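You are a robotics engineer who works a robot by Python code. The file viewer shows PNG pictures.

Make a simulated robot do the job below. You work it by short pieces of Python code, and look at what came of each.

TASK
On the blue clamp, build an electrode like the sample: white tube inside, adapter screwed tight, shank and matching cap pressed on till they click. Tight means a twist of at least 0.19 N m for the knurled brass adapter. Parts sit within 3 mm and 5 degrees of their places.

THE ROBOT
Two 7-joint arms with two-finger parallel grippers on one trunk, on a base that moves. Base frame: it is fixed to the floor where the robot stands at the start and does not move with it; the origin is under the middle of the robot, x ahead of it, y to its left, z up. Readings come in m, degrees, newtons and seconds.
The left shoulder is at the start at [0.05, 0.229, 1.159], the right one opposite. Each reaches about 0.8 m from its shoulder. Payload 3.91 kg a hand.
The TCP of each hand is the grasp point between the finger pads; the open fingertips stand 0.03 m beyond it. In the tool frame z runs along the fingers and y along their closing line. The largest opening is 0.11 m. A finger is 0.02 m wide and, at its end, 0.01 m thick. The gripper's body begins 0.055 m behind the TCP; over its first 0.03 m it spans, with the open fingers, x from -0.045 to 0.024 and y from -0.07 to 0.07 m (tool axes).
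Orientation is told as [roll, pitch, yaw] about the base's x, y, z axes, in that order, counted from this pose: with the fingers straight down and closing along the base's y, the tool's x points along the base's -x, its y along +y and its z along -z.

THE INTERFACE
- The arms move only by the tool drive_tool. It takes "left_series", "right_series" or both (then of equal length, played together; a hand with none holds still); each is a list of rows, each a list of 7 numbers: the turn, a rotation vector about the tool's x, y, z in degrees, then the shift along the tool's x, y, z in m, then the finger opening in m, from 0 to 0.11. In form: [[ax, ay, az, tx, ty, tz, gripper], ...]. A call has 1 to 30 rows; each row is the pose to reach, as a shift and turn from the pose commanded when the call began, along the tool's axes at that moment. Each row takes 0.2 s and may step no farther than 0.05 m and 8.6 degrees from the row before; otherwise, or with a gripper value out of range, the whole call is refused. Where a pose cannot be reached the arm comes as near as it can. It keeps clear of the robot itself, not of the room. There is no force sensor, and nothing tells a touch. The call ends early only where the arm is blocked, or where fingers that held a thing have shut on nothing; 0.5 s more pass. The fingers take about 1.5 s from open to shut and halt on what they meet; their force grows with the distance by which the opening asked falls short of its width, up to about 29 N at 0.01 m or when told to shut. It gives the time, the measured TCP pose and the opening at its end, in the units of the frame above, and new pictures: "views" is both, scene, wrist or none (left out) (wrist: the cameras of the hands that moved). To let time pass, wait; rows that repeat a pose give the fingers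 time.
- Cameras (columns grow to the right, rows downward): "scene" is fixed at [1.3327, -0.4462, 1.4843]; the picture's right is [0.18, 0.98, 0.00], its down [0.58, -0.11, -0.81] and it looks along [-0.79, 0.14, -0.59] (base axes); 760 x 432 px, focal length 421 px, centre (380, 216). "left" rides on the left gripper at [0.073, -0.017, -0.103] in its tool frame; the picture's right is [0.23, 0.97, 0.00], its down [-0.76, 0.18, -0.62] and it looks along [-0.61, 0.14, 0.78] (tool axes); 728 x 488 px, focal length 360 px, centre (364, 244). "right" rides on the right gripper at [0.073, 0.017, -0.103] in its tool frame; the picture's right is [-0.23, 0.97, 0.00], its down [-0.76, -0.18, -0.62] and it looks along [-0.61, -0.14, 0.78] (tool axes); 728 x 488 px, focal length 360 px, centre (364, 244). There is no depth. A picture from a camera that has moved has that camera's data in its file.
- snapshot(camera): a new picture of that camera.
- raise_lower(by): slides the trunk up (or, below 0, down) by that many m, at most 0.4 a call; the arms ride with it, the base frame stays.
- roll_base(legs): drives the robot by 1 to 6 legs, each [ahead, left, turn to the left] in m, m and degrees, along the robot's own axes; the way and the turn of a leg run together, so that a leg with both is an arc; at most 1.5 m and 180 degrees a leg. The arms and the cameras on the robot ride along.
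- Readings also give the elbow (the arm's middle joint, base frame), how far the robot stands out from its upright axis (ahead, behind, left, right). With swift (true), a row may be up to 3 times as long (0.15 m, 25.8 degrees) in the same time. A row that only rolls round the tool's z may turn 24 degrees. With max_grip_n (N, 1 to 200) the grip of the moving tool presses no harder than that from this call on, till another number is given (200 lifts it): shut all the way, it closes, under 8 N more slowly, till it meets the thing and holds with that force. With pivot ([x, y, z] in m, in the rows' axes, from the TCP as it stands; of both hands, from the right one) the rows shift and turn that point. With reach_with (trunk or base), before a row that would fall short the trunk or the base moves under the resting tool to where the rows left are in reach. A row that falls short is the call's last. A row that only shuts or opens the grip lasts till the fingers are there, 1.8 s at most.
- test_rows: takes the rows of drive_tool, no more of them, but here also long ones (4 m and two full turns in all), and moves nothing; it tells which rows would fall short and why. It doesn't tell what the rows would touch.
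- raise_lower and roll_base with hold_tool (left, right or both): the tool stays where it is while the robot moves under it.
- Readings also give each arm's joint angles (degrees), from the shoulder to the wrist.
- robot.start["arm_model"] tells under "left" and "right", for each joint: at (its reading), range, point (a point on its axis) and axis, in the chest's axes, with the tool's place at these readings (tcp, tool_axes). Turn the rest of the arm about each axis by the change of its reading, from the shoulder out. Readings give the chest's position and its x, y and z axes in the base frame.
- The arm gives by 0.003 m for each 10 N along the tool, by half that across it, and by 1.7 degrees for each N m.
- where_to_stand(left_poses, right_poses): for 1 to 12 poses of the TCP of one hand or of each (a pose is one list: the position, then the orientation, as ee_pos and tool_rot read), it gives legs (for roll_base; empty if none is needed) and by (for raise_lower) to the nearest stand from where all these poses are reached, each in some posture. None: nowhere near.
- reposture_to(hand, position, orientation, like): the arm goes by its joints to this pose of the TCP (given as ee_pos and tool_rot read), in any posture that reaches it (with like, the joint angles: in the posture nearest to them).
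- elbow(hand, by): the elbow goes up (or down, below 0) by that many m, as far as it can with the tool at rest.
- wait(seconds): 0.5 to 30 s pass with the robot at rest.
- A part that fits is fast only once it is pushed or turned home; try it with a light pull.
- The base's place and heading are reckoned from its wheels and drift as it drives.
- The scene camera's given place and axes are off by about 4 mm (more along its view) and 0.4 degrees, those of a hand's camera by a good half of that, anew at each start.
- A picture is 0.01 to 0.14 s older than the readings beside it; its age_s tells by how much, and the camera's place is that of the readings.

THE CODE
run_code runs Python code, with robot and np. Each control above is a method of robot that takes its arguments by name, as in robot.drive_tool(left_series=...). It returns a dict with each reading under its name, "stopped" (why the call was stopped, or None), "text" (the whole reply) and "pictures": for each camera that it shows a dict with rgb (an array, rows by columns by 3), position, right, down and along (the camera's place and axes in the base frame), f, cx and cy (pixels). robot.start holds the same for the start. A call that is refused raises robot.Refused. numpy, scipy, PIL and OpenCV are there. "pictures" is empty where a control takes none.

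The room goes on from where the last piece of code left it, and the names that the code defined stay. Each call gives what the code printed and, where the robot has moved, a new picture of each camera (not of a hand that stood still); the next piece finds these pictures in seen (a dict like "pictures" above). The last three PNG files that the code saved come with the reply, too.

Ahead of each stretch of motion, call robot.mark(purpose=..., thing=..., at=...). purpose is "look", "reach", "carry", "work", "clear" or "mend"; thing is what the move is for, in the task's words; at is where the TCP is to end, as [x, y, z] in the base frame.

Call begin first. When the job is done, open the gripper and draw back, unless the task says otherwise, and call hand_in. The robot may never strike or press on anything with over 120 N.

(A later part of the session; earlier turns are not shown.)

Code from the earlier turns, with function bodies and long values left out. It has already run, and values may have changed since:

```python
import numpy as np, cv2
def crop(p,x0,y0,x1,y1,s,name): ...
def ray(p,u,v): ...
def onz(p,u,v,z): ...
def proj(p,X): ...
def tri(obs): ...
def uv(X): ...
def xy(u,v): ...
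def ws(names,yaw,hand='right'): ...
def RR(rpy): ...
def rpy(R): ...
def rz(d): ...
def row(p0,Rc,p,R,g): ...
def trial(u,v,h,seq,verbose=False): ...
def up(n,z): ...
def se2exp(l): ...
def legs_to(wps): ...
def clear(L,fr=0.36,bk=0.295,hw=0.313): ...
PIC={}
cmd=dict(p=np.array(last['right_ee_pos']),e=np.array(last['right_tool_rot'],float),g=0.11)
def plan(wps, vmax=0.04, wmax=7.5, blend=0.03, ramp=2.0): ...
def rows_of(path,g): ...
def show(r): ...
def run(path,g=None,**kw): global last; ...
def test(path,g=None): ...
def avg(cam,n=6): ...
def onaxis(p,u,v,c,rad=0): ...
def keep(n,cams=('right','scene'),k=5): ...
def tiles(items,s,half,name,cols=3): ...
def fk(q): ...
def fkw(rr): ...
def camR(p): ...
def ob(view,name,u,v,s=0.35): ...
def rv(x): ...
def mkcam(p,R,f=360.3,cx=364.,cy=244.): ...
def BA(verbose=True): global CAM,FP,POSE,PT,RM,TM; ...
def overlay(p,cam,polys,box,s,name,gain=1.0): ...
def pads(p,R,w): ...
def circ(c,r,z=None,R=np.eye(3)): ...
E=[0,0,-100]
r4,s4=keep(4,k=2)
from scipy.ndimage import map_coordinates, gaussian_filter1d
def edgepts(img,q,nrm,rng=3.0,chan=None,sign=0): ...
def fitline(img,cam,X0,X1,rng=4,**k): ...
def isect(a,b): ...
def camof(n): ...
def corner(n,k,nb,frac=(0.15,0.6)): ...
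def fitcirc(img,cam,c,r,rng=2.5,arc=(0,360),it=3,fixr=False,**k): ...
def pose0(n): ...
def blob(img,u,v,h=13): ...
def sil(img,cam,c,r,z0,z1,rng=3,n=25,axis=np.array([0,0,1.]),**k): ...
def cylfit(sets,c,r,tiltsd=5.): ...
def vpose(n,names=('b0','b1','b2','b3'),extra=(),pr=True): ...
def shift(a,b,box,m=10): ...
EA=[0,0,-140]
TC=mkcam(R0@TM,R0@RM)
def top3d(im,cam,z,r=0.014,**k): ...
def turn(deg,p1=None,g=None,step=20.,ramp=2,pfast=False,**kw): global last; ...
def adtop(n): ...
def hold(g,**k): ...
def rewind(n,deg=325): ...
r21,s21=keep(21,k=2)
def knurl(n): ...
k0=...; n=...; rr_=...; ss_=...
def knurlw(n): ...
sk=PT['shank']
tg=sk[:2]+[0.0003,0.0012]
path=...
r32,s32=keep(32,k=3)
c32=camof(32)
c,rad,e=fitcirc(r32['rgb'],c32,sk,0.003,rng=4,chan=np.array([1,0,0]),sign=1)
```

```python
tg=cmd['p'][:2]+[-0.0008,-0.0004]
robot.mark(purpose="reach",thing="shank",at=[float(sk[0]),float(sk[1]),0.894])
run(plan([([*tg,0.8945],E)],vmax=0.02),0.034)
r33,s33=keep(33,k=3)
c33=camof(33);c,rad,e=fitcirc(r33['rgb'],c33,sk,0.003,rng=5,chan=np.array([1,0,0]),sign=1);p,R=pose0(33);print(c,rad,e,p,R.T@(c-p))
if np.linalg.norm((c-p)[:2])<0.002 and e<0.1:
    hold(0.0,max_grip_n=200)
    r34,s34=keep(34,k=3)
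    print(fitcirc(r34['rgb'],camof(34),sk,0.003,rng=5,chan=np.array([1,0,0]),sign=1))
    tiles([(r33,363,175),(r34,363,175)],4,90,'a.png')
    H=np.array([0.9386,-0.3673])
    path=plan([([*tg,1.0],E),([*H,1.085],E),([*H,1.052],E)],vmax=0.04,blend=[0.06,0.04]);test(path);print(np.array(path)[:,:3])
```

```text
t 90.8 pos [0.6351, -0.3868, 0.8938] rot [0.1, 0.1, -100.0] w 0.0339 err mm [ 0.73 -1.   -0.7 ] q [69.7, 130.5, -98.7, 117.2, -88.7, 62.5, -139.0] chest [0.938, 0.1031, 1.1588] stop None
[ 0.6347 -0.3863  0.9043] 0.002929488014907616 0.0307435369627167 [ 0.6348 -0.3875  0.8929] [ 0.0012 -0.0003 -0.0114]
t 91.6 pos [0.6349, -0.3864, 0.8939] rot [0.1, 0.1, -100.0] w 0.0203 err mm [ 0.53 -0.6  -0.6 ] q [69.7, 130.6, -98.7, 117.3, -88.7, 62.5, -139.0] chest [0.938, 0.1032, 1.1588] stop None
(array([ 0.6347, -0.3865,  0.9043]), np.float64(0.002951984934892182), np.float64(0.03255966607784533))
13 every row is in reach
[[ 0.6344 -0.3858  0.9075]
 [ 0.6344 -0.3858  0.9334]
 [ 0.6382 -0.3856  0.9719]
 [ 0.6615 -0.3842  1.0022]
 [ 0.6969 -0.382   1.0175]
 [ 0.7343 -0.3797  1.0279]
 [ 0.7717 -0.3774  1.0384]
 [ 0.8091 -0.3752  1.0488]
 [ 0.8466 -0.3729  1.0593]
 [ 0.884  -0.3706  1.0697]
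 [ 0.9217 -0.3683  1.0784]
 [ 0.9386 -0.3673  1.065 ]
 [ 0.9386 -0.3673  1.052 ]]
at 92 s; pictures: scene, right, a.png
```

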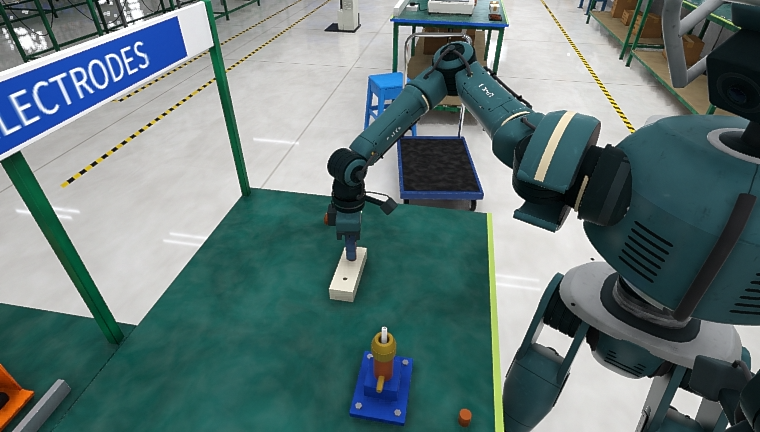

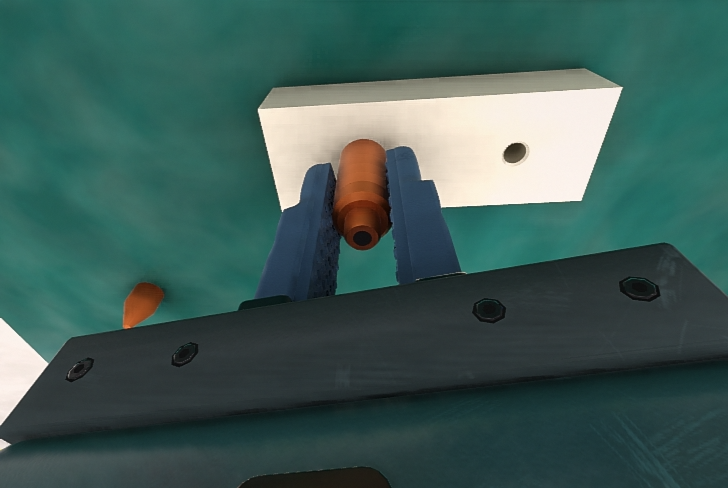

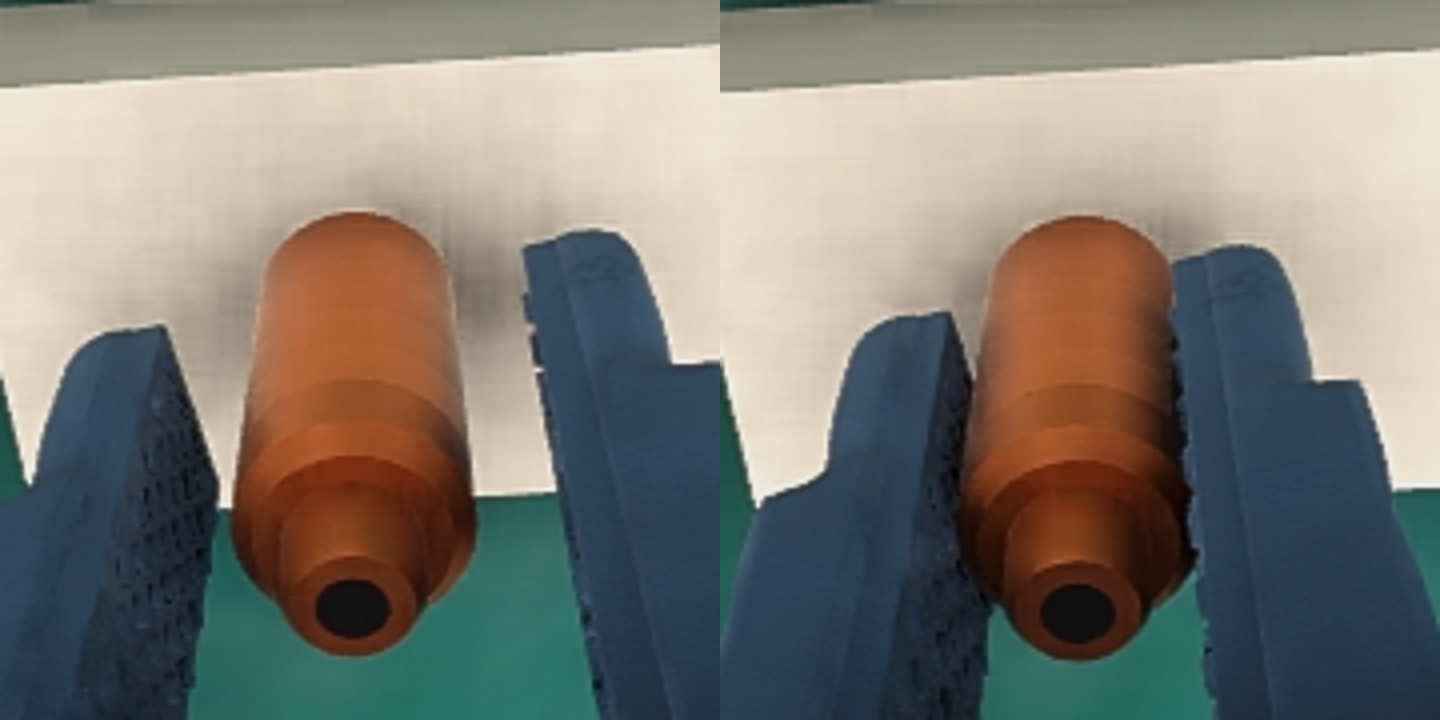

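```python
H=np.array([0.9386,-0.3676])
path=plan([([*tg,1.0],E),([*H,1.085],E),([*H,1.053],E)],vmax=0.035,blend=[0.06,0.04],ramp=3)
robot.mark(purpose="carry",thing="shank",at=[0.9392,-0.3686,1.053])
run(path)
r35,s35=keep(35,k=5);vpose(35)
print(shift(r34,r35,(348,222,378,252),5))
crop(r35,290,30,440,260,6,'a.png');crop(s35,350,290,420,380,12,'b.png')
```

```text
t 95.2 pos [0.9394, -0.3685, 1.0529] rot [0.0, -0.1, -100.2] w 0.0203 err mm [ 0.8 -0.9 -0.1] q [58.9, 77.0, -37.9, 125.9, -82.6, 111.3, -77.0] chest [0.9381, 0.103, 1.1593] stop None
view 35 ['b0', 'b1', 'b2', 'b3'] chi 1.3 p [ 0.9393 -0.3695  1.0523] minus cmd mm [ 0.7  -1.85 -0.7 ] rpy [   0.03   -0.02 -100.17] fk [ 0.9394 -0.3704  1.0524]
(np.float64(0.0), np.float64(0.0), 0.9891605377197266)
at 95 s; pictures: scene, right, a.png, b.png
```

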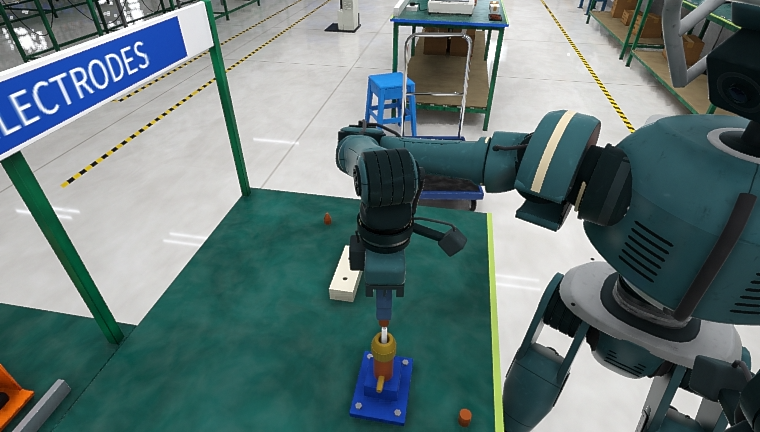

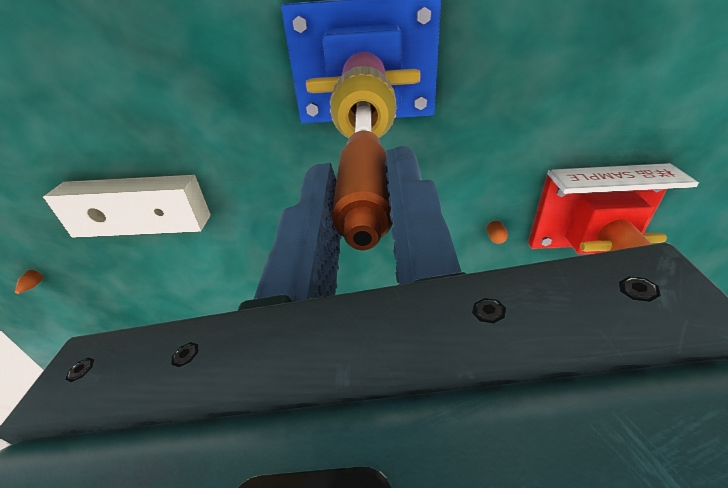

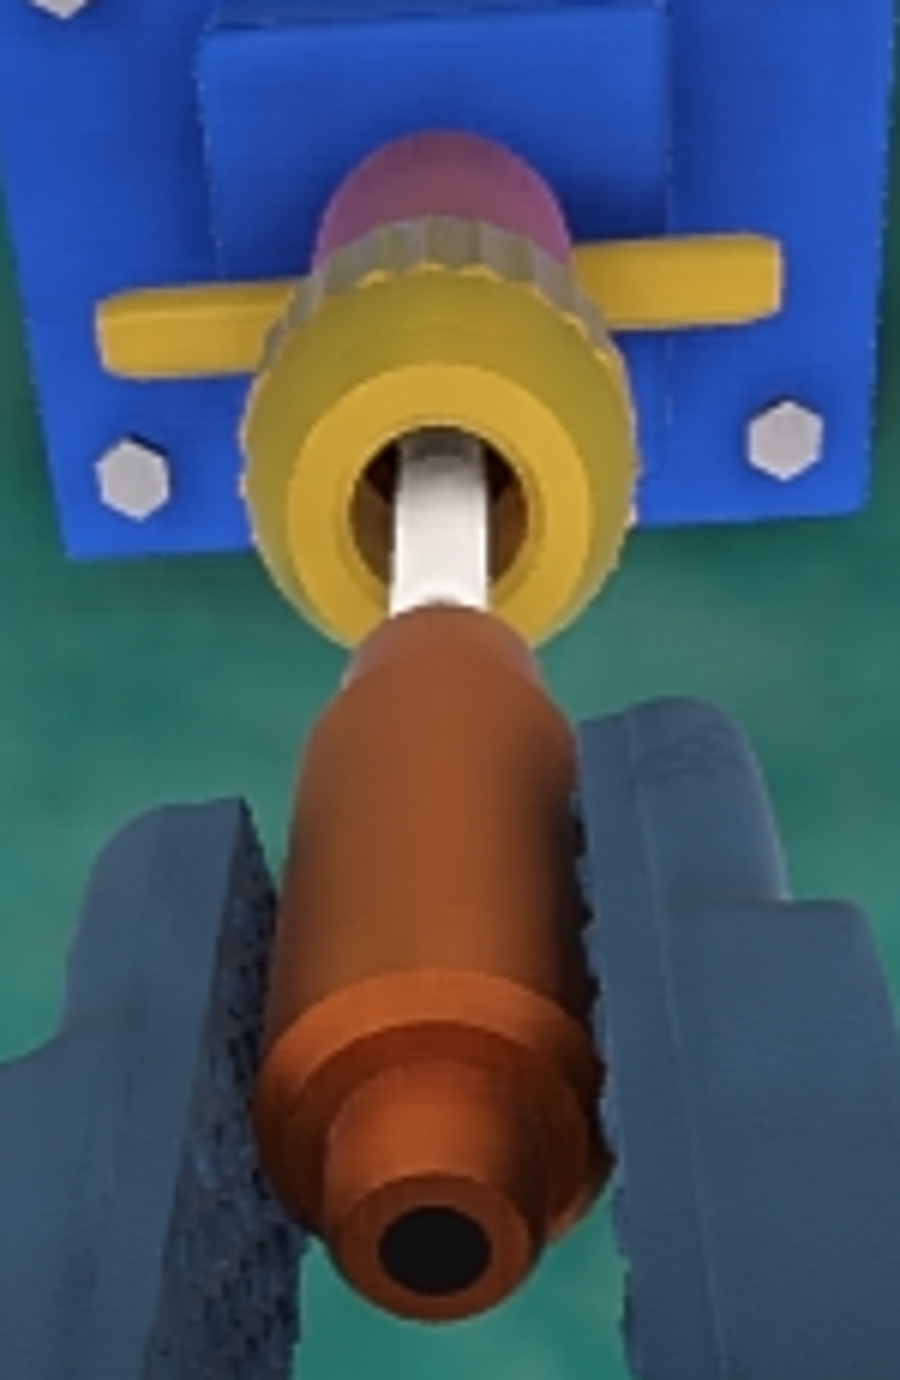

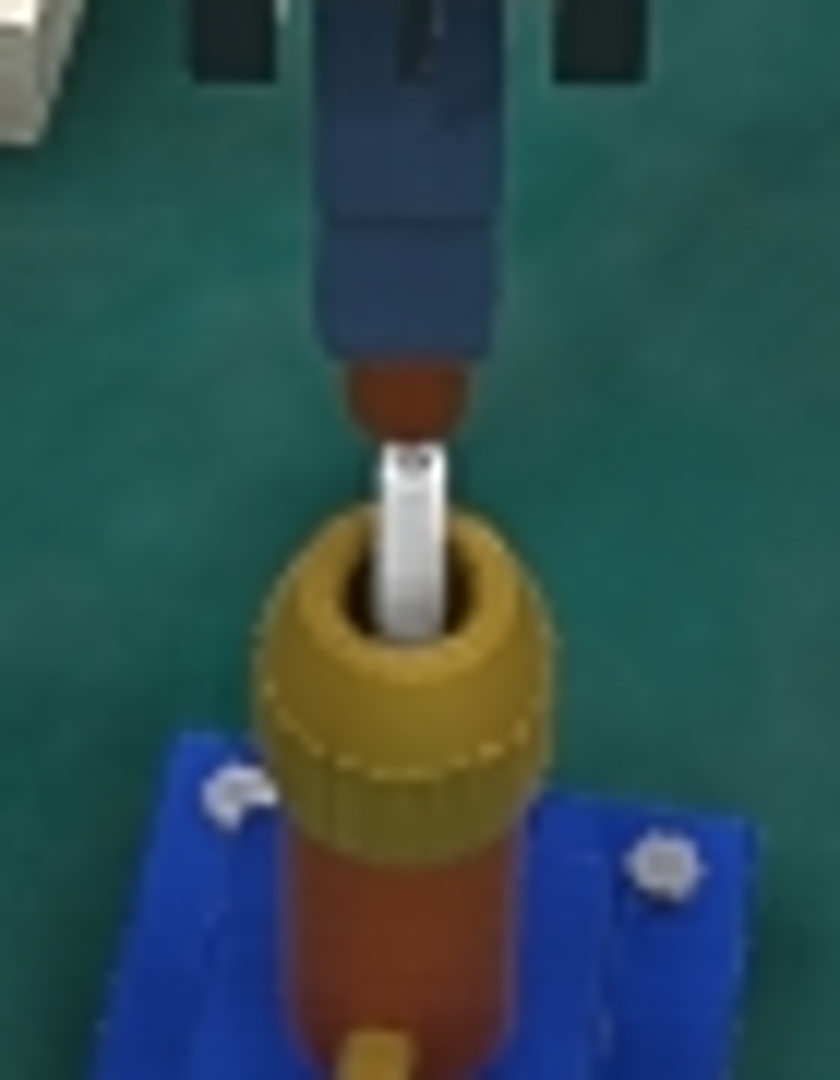

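```python
H=cmd['p'][:2]+[-0.0002,0.0003]
robot.mark(purpose="carry",thing="shank",at=[0.9392,-0.3686,0.998])
run([np.r_[H,z,E] for z in (1.051,1.048,1.045,1.042,1.039,1.035,1.03,1.025,1.021,1.018,1.015,1.012,1.009,1.006,1.003,1.0005,0.9985)])
r36,s36=keep(36,k=3);vpose(36)
print(shift(r34,r36,(348,222,378,252),25))
crop(r36,290,60,440,290,5,'a.png');crop(s36,350,300,420,390,10,'b.png')
```

```text
t 98.8 pos [0.9406, -0.3692, 0.9996] rot [0.0, 0.0, -100.0] w 0.0203 err mm [ 2.2 -1.9  1.1] q [50.8, 80.3, -41.7, 128.2, -89.0, 101.2, -78.9] chest [0.939, 0.1049, 1.1606] stop None
view 36 ['b0', 'b1', 'b2', 'b3'] chi 2.0 p [ 0.9392 -0.3688  0.9985] minus cmd mm [ 0.82 -1.48  0.03] rpy [   0.02    0.04 -100.13] fk [ 0.9398 -0.3677  0.9997]
(np.float64(0.0), np.float64(0.0), 0.9845437407493591)
at 99 s; pictures: scene, right, a.png, b.png
```

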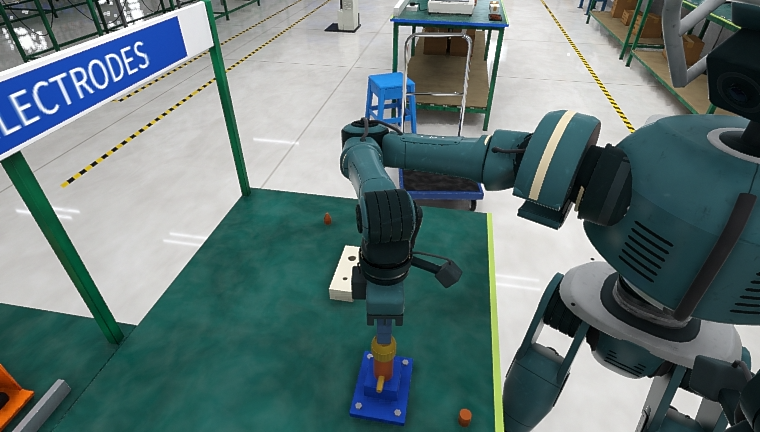

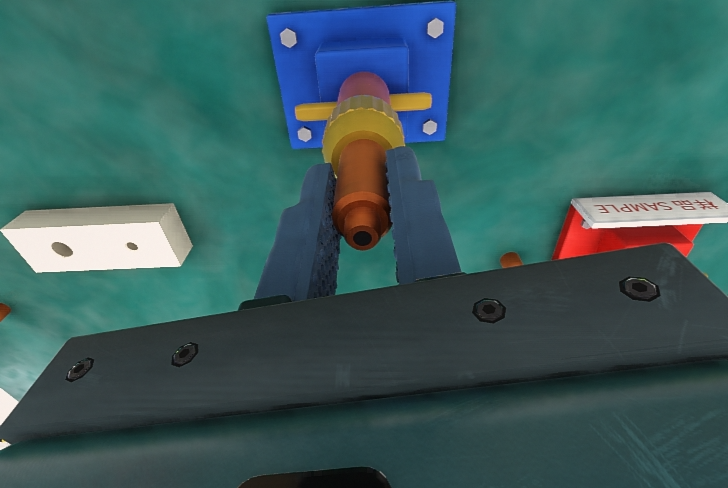

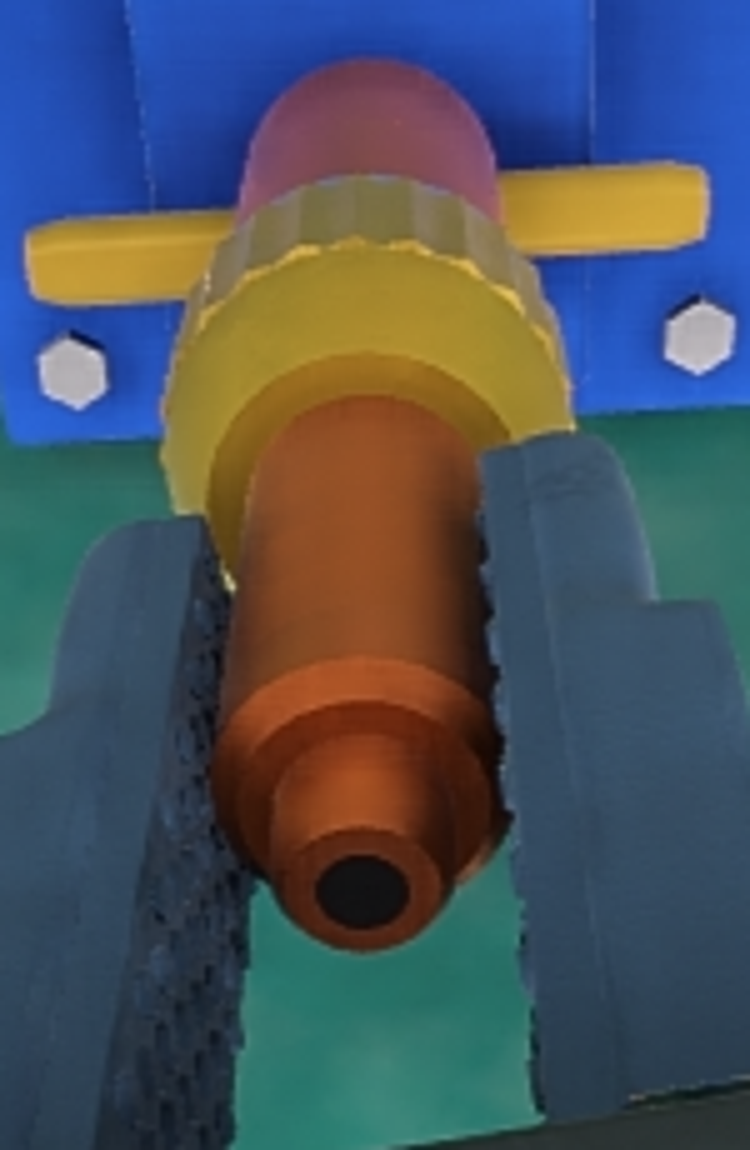

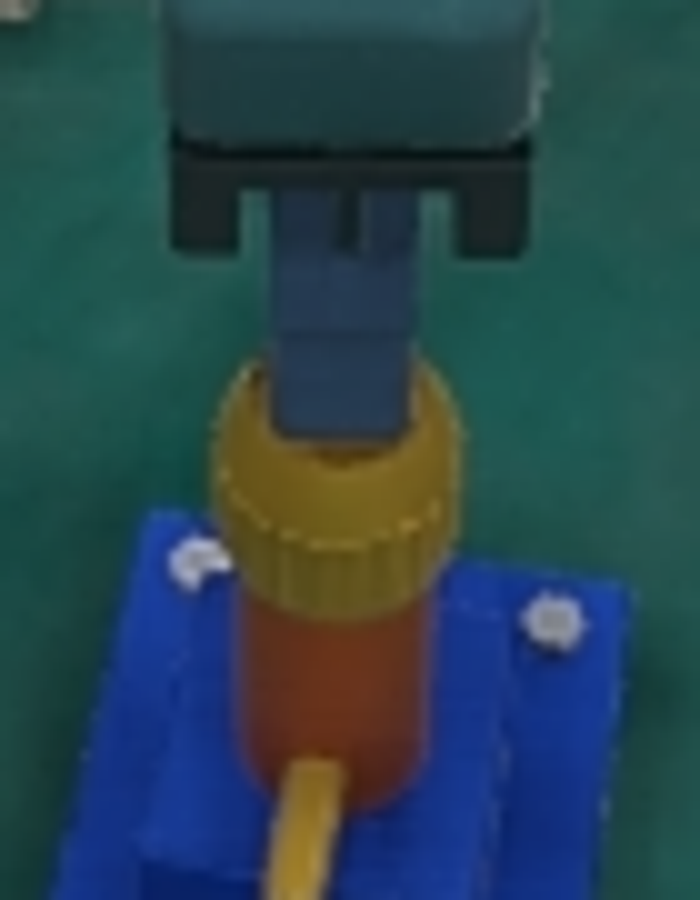

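```python
robot.mark(purpose="work",thing="shank",at=[0.9392,-0.3686,0.9975])
run([np.r_[H,z,E] for z in (0.9965,0.9945,0.9925,0.9905,0.989,0.9878)])
r37,s37=keep(37,k=3);vpose(37)
print(shift(r34,r37,(348,222,378,252),25))
def shanktop(n):
    im=PIC[n]['pics']['right'];sh=shift(r34,im,(348,222,378,252),30);t0=onz(TC,362.3+sh[0],238.3+sh[1],0.0114)
    c,rad,e=fitcirc(im['rgb'],TC,t0,0.003,rng=3,chan=np.array([1,0,0]),sign=1);q=proj(TC,c)
    a,ra,e2=fitcirc(im['rgb'],CAM[n],[0.9392,-0.3686,0.9547],0.014,rng=2,arc=(0,135),fixr=True)
    print(n,'px',q,'rad',round(rad*1000,3),'z on axis',onaxis(CAM[n],*q,a)[2],'adapter',a)
shanktop(36);shanktop(37)
tiles([(r36,363,175),(r37,363,175)],4,90,'a.png')
```

```text
t 100.2 pos [0.9394, -0.3675, 0.997] rot [0.2, -0.1, -100.1] w 0.0203 err mm [ 1.  -0.2  9.2] q [50.4, 80.4, -41.8, 128.1, -89.4, 100.7, -79.3] chest [0.9384, 0.1058, 1.1608] stop None
view 37 ['b0', 'b1', 'b2', 'b3'] chi 2.5 p [ 0.9389 -0.3689  0.9973] minus cmd mm [ 0.46 -1.64  9.54] rpy [   0.2    -0.14 -100.11] fk [ 0.9394 -0.3682  0.9983]
(np.float64(0.1999999999999993), np.float64(0.1999999999999993), 0.9829885363578796)
36 px [362.5063 238.582 ] rad 2.955 z on axis 1.0092513561146288 adapter [ 0.9391 -0.3687  0.9547]
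37 px [362.7732 238.756 ] rad 2.934 z on axis 1.0086417484810977 adapter [ 0.939  -0.3685  0.9547]
at 100 s; pictures: scene, a.png
```

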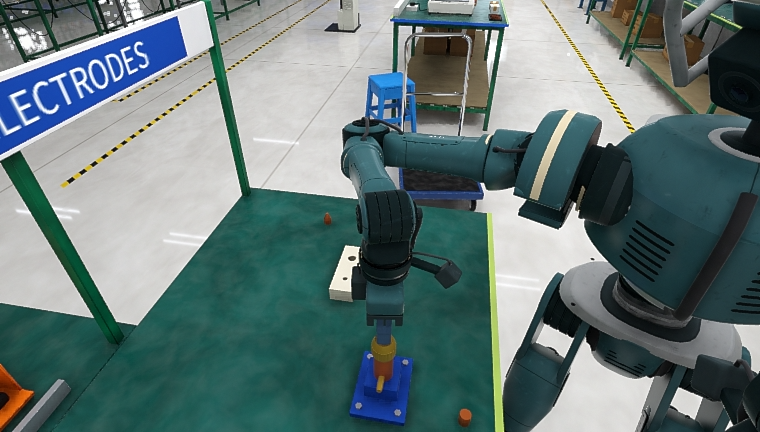

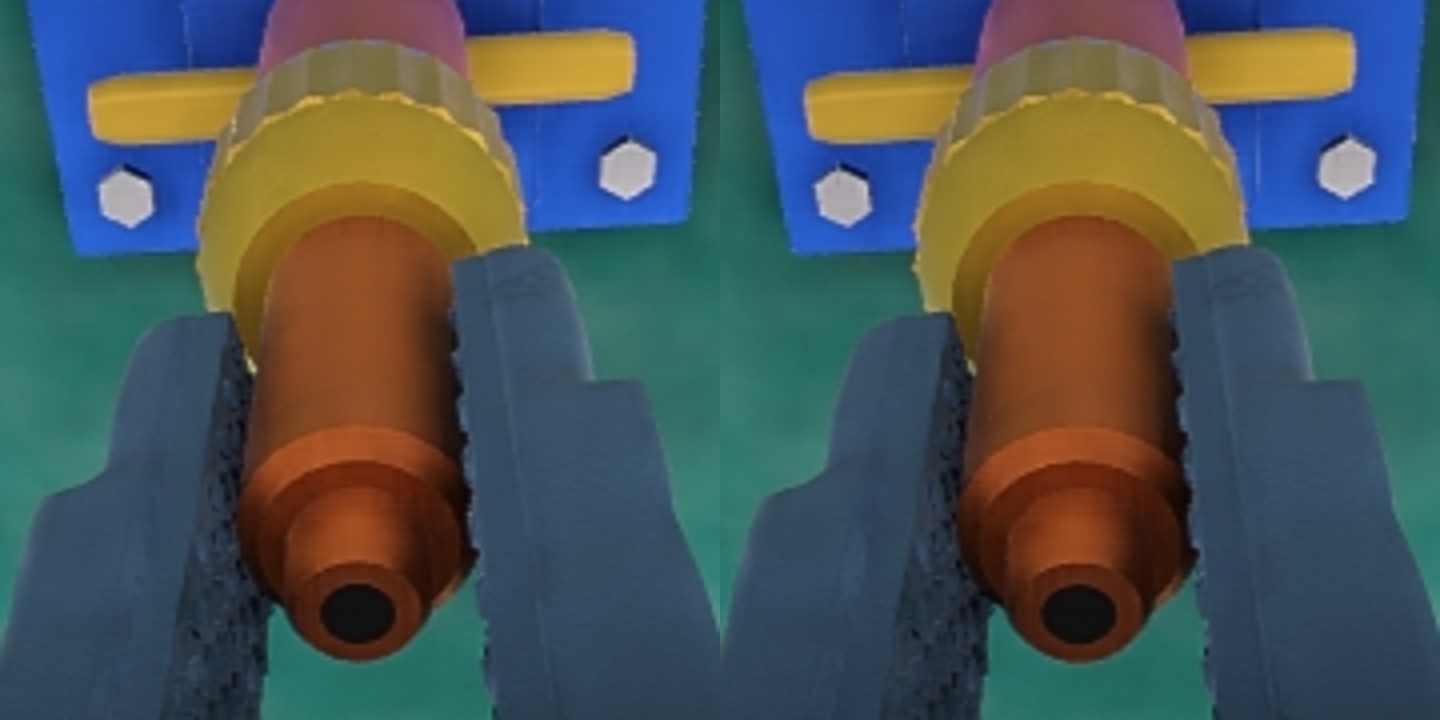

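```python
robot.mark(purpose="work",thing="shank",at=[0.9392,-0.3686,1.0])
run([np.r_[H,z,E] for z in (0.992,0.996,0.999,1.0006)])
r38,s38=keep(38,k=3);vpose(38);shanktop(38)
print(shift(r37,r38,(335,92,392,135),5),shift(r36,r38,(335,92,392,135),5))
print(shift(s37,s38,(366,305,404,346),5),shift(s36,s38,(366,305,404,346),5))
tiles([(r37,363,175),(r38,363,175)],4,90,'a.png')
```

```text
t 101.2 pos [0.9395, -0.3676, 0.9971] rot [0.1, -0.1, -100.1] w 0.0203 err mm [ 1.1 -0.3 -3.5] q [50.6, 80.3, -41.6, 128.4, -89.2, 101.1, -78.9] chest [0.9385, 0.1042, 1.159] stop None
view 38 ['b0', 'b1', 'b2', 'b3'] chi 2.5 p [ 0.9389 -0.3691  0.9973] minus cmd mm [ 0.54 -1.77 -3.3 ] rpy [   0.1    -0.14 -100.1 ] fk [ 0.9395 -0.3678  0.9971]
38 px [362.7842 238.7991] rad 2.939 z on axis 1.0086431217624832 adapter [ 0.939  -0.3686  0.9547]
(np.float64(0.0), np.float64(0.0), 0.9947311282157898) (np.float64(-0.20000000000000018), np.float64(-0.40000000000000036), 0.9850243926048279)
(np.float64(0.0), np.float64(0.0), 0.9920994639396667) (np.float64(-0.20000000000000018), np.float64(0.20000000000000018), 0.9710739254951477)
at 101 s; pictures: scene, a.png
```

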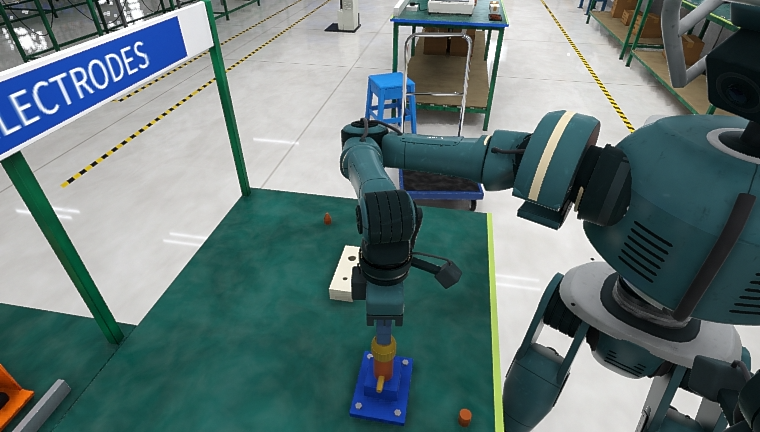

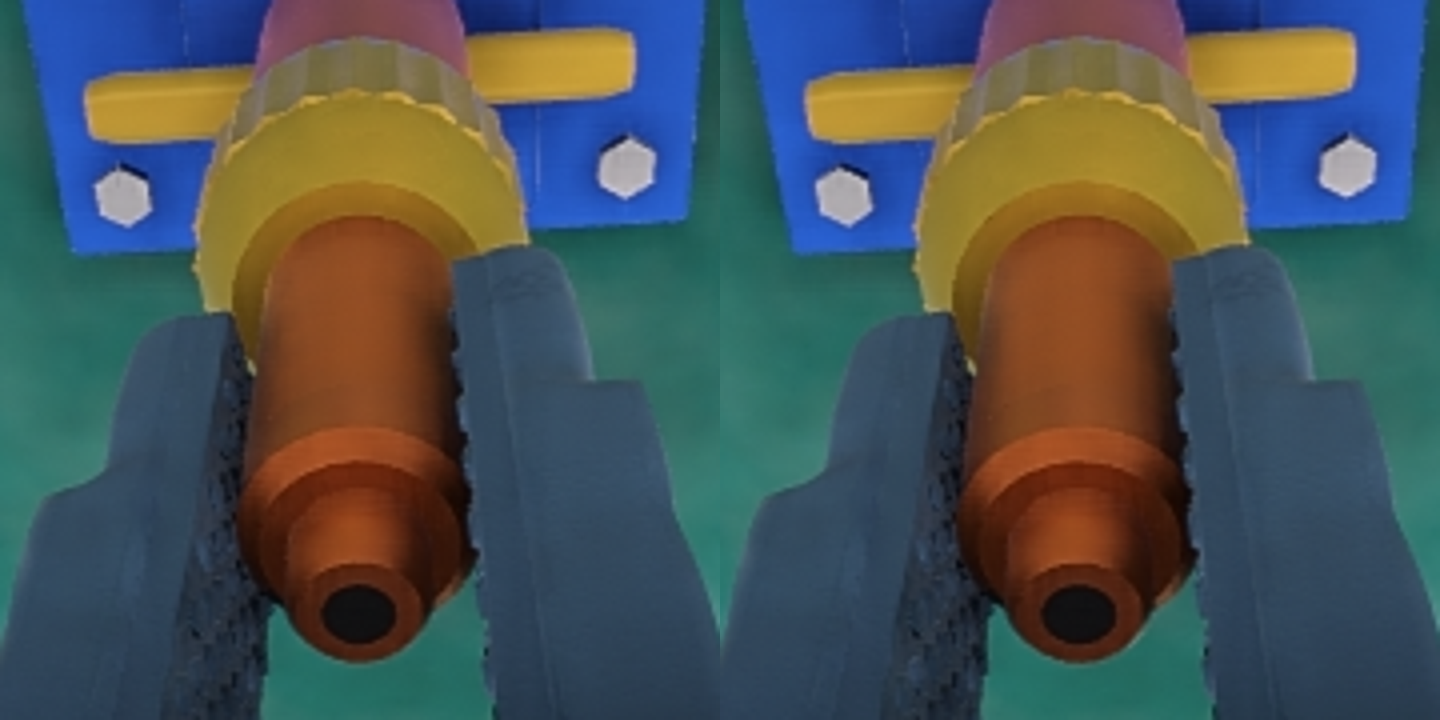

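```python
robot.mark(purpose="clear",thing="shank",at=[0.939,-0.368,1.06])
hold(0.04)
cp=PT['cap'];tg=cp[:2]+[-0.0002,0.0008]
path=plan([([*H,1.08],E),([*tg,0.99],EA),([*tg,0.9],EA)],vmax=0.045,blend=[0.03,0.06]);test(path)
robot.mark(purpose="reach",thing="matching pointed cap",at=[float(cp[0]),float(cp[1]),0.852])
run(path,0.04)
r39,s39=keep(39,k=3)
c39=camof(39);c,rad,e=fitcirc(r39['rgb'],c39,cp,0.0023,rng=4,chan=np.array([1,0,0]),sign=-1);print(cp,c,rad,e,pose0(39)[0])
crop(r39,280,70,460,230,6,'a.png');crop(s39,350,295,420,385,12,'b.png')
```

```text
t 102.0 pos [0.939, -0.3677, 1.0013] rot [0.1, -0.1, -100.1] w 0.0403 err mm [ 0.6 -0.4  0.7] q [50.9, 80.2, -41.4, 128.4, -88.8, 101.5, -78.7] chest [0.9384, 0.1056, 1.1606] stop None
17 every row is in reach
t 105.8 pos [0.4558, -0.4296, 0.8995] rot [0.1, -0.1, -140.1] w 0.0403 err mm [ 0.61  0.37 -0.5 ] q [77.4, 128.7, -103.7, 79.2, -77.0, 68.6, -137.2] chest [0.9384, 0.1054, 1.1607] stop None
[ 0.4554 -0.4308  0.8506] [ 0.4548 -0.4293  0.8506] 0.0022952954105028528 0.058454203771638014 [ 0.4551 -0.4289  0.8998]
at 106 s; pictures: scene, right, a.png, b.png
```

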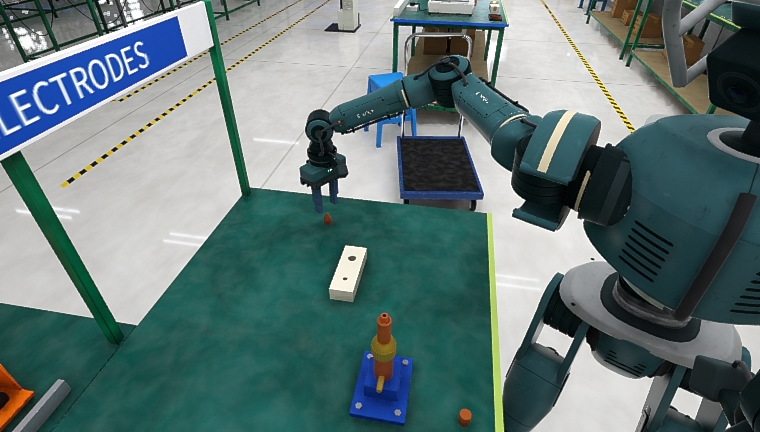

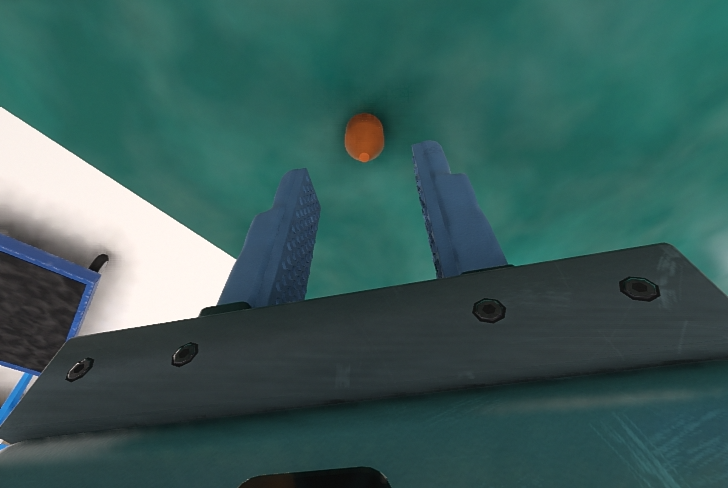

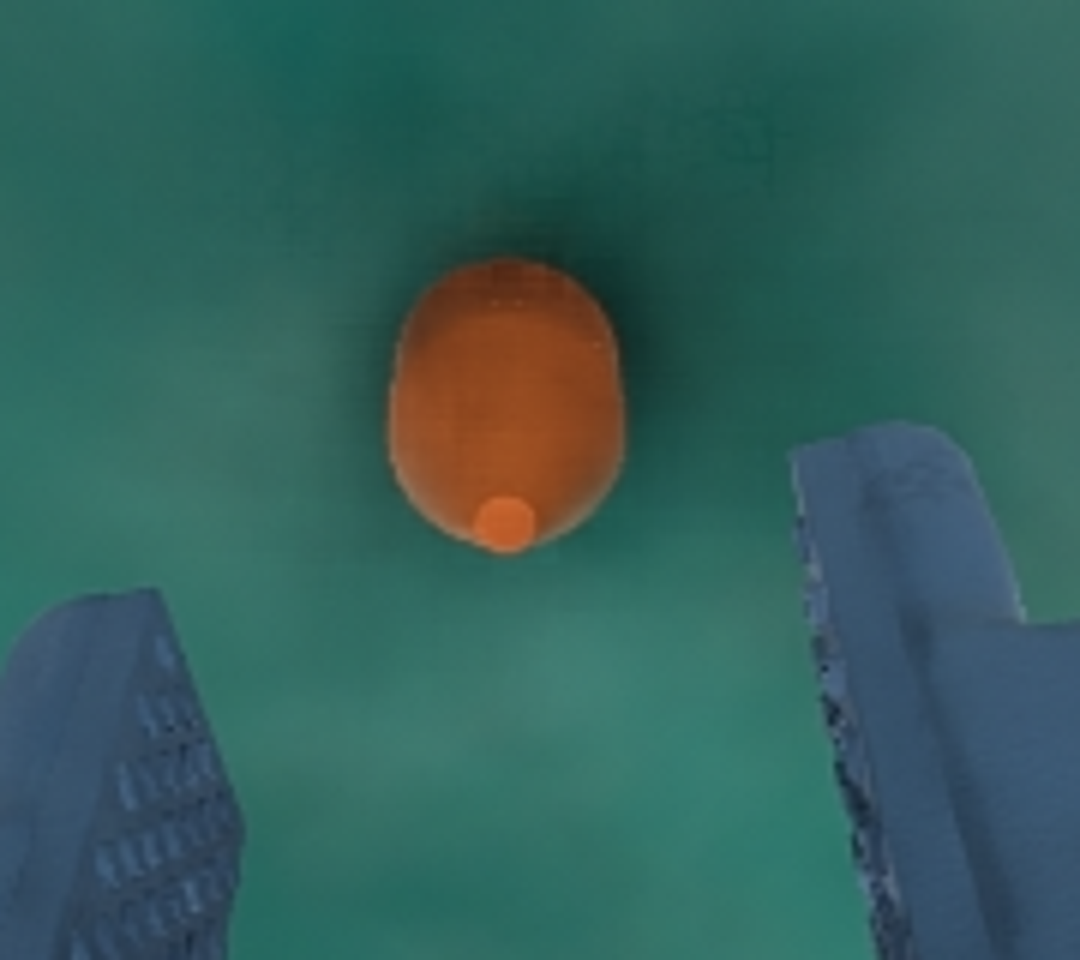

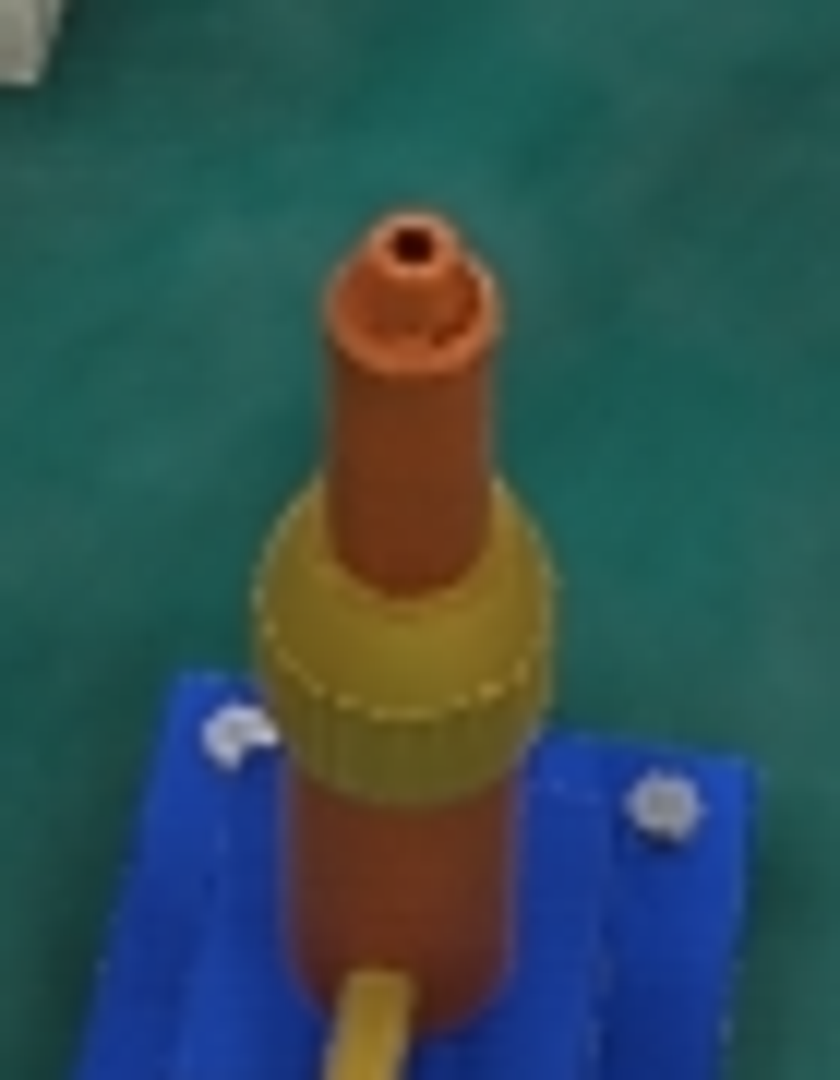

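```python
tg=cmd['p'][:2]+[-0.0003,-0.0004]
robot.mark(purpose="reach",thing="matching pointed cap",at=[float(cp[0]),float(cp[1]),0.8525])
run(plan([([*tg,0.8527],EA)],vmax=0.016),0.032)
r40,s40=keep(40,k=3)
c40=camof(40);c2,rad,e=fitcirc(r40['rgb'],c40,c,0.0023,rng=5,chan=np.array([1,0,0]),sign=-1);p,R=pose0(40);print(c2,rad,e,p,R.T@(c2-p))
print('base',fitcirc(r40['rgb'],c40,[*c2[:2],0.8201],0.009,rng=4,arc=(-40,95)))
if np.linalg.norm((c2-p)[:2])<0.002:
    hold(0.0,max_grip_n=200)
    r41,s41=keep(41,k=3)
    print(fitcirc(r41['rgb'],c40,c2,0.0023,rng=5,chan=np.array([1,0,0]),sign=-1))
    tiles([(r40,363,190),(r41,363,190)],6,60,'a.png')
    H=np.array([0.9385,-0.3670])
    path=plan([([*tg,0.98],EA),([*H,1.085],E),([*H,1.052],E)],vmax=0.04,blend=[0.06,0.04],ramp=3);test(path)
```

```text
t 107.1 pos [0.4541, -0.432, 0.8538] rot [0.1, -0.1, -140.1] w 0.0324 err mm [-0.79 -1.63  1.1 ] q [81.1, 125.2, -112.8, 75.7, -76.3, 62.4, -138.3] chest [0.9384, 0.1053, 1.1607] stop None
[ 0.4544 -0.4298  0.8506] 0.002258840419938336 0.06922666329966831 [ 0.4541 -0.4313  0.8539] [ 0.0012 -0.0009  0.0033]
base (array([ 0.4545, -0.4298,  0.8201]), np.float64(0.009620520494535005), np.float64(0.03981962444577203))
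t 107.9 pos [0.4543, -0.4316, 0.8541] rot [0.1, -0.1, -140.1] w 0.018 err mm [-0.59 -1.23  1.4 ] q [81.1, 125.3, -112.8, 75.8, -76.3, 62.3, -138.2] chest [0.9384, 0.1054, 1.1607] stop None
(array([ 0.4546, -0.4309,  0.8506]), np.float64(0.002306809453602658), np.float64(0.08121650231290944))
19 every row is in reach
at 108 s; pictures: scene, right, a.png
```

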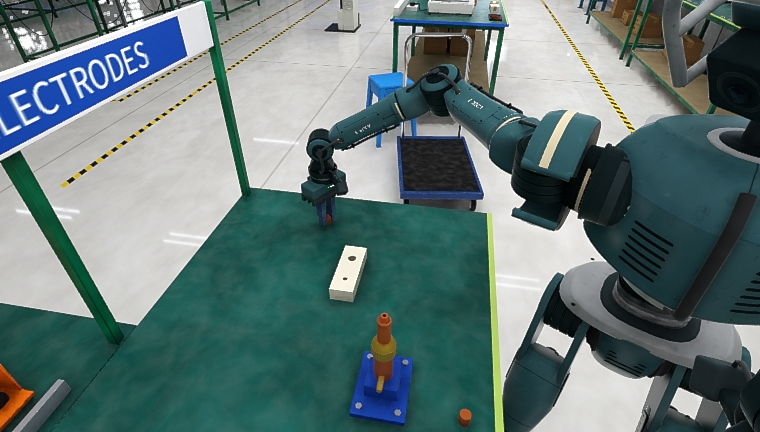

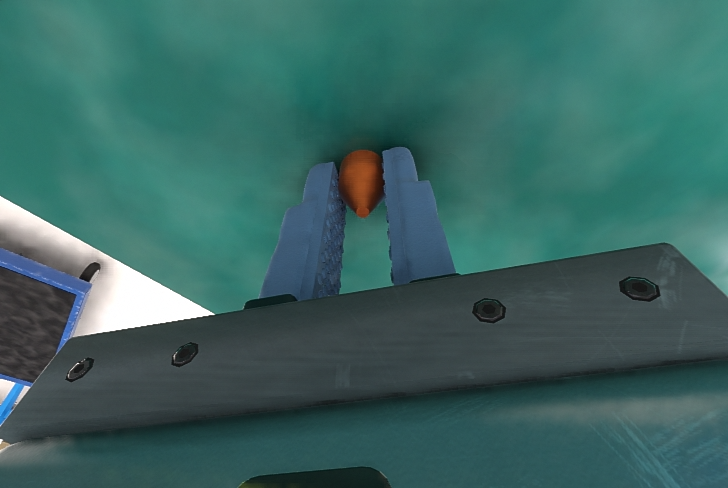

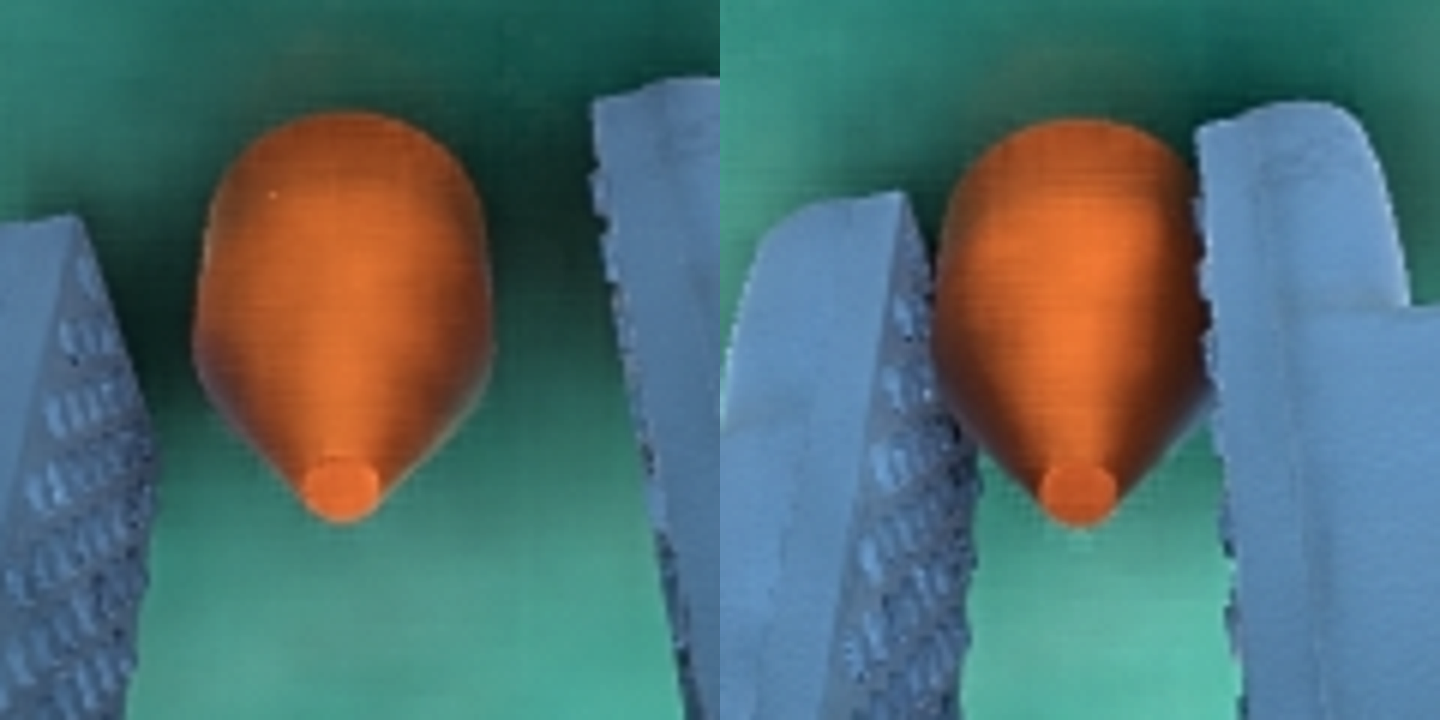

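```python
H=np.array([0.9384,-0.3677])
path=plan([([*tg,0.98],EA),([*H,1.085],E),([*H,1.052],E)],vmax=0.04,blend=[0.06,0.04],ramp=3)
robot.mark(purpose="carry",thing="matching pointed cap",at=[0.939,-0.3694,1.052])
run(path)
r42,s42=keep(42,k=5);p,R=vpose(42)
print(shift(r41,r42,(350,198,376,222),5))
for dz in (0.033,0.034):
    print(dz,'tip',fitcirc(r42['rgb'],CAM[42],[*p[:2],p[2]-dz+0.0305],0.0023,rng=3,chan=np.array([1,0,0]),sign=-1),'base',fitcirc(r41['rgb'],CAM[42],[*p[:2],p[2]-dz],0.0095,rng=3,arc=(10,135)))
print('adapter',fitcirc(r42['rgb'],CAM[42],[0.9392,-0.3686,0.9547],0.014,rng=2,arc=(-20,160),fixr=True))
crop(r42,290,50,440,240,6,'a.png');crop(s42,350,285,420,375,12,'b.png')
```

```text
t 112.1 pos [0.9395, -0.3695, 1.0532] rot [0.1, 0.0, -100.0] w 0.018 err mm [ 1.1 -1.8  1.2] q [59.3, 77.4, -38.9, 126.1, -82.7, 110.6, -77.3] chest [0.938, 0.1039, 1.1616] stop None
view 42 ['b0', 'b1', 'b2', 'b3'] chi 2.5 p [ 0.9395 -0.3693  1.0518] minus cmd mm [ 1.08 -1.64 -0.15] rpy [  0.17  -0.01 -99.97] fk [ 0.9392 -0.3692  1.0527]
(np.float64(0.0), np.float64(-0.20000000000000018), 0.9580001831054688)
0.033 tip (array([ 0.9397, -0.3685,  1.0493]), np.float64(0.002331842940795043), np.float64(0.11506628753551329)) base (array([ 0.9397, -0.3685,  1.0188]), np.float64(0.009592637076145128), np.float64(0.03303508039531433))
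0.034 tip (array([ 0.9394, -0.3691,  1.0483]), np.float64(0.0023455256402867136), np.float64(0.12192457810028778)) base (array([ 0.9395, -0.369 ,  1.0178]), np.float64(0.009707048279786079), np.float64(0.040128525052302244))
adapter (array([ 0.939 , -0.3687,  0.9547]), np.float64(0.014), np.float64(0.05072934924378991))
at 112 s; pictures: scene, right, a.png, b.png
```

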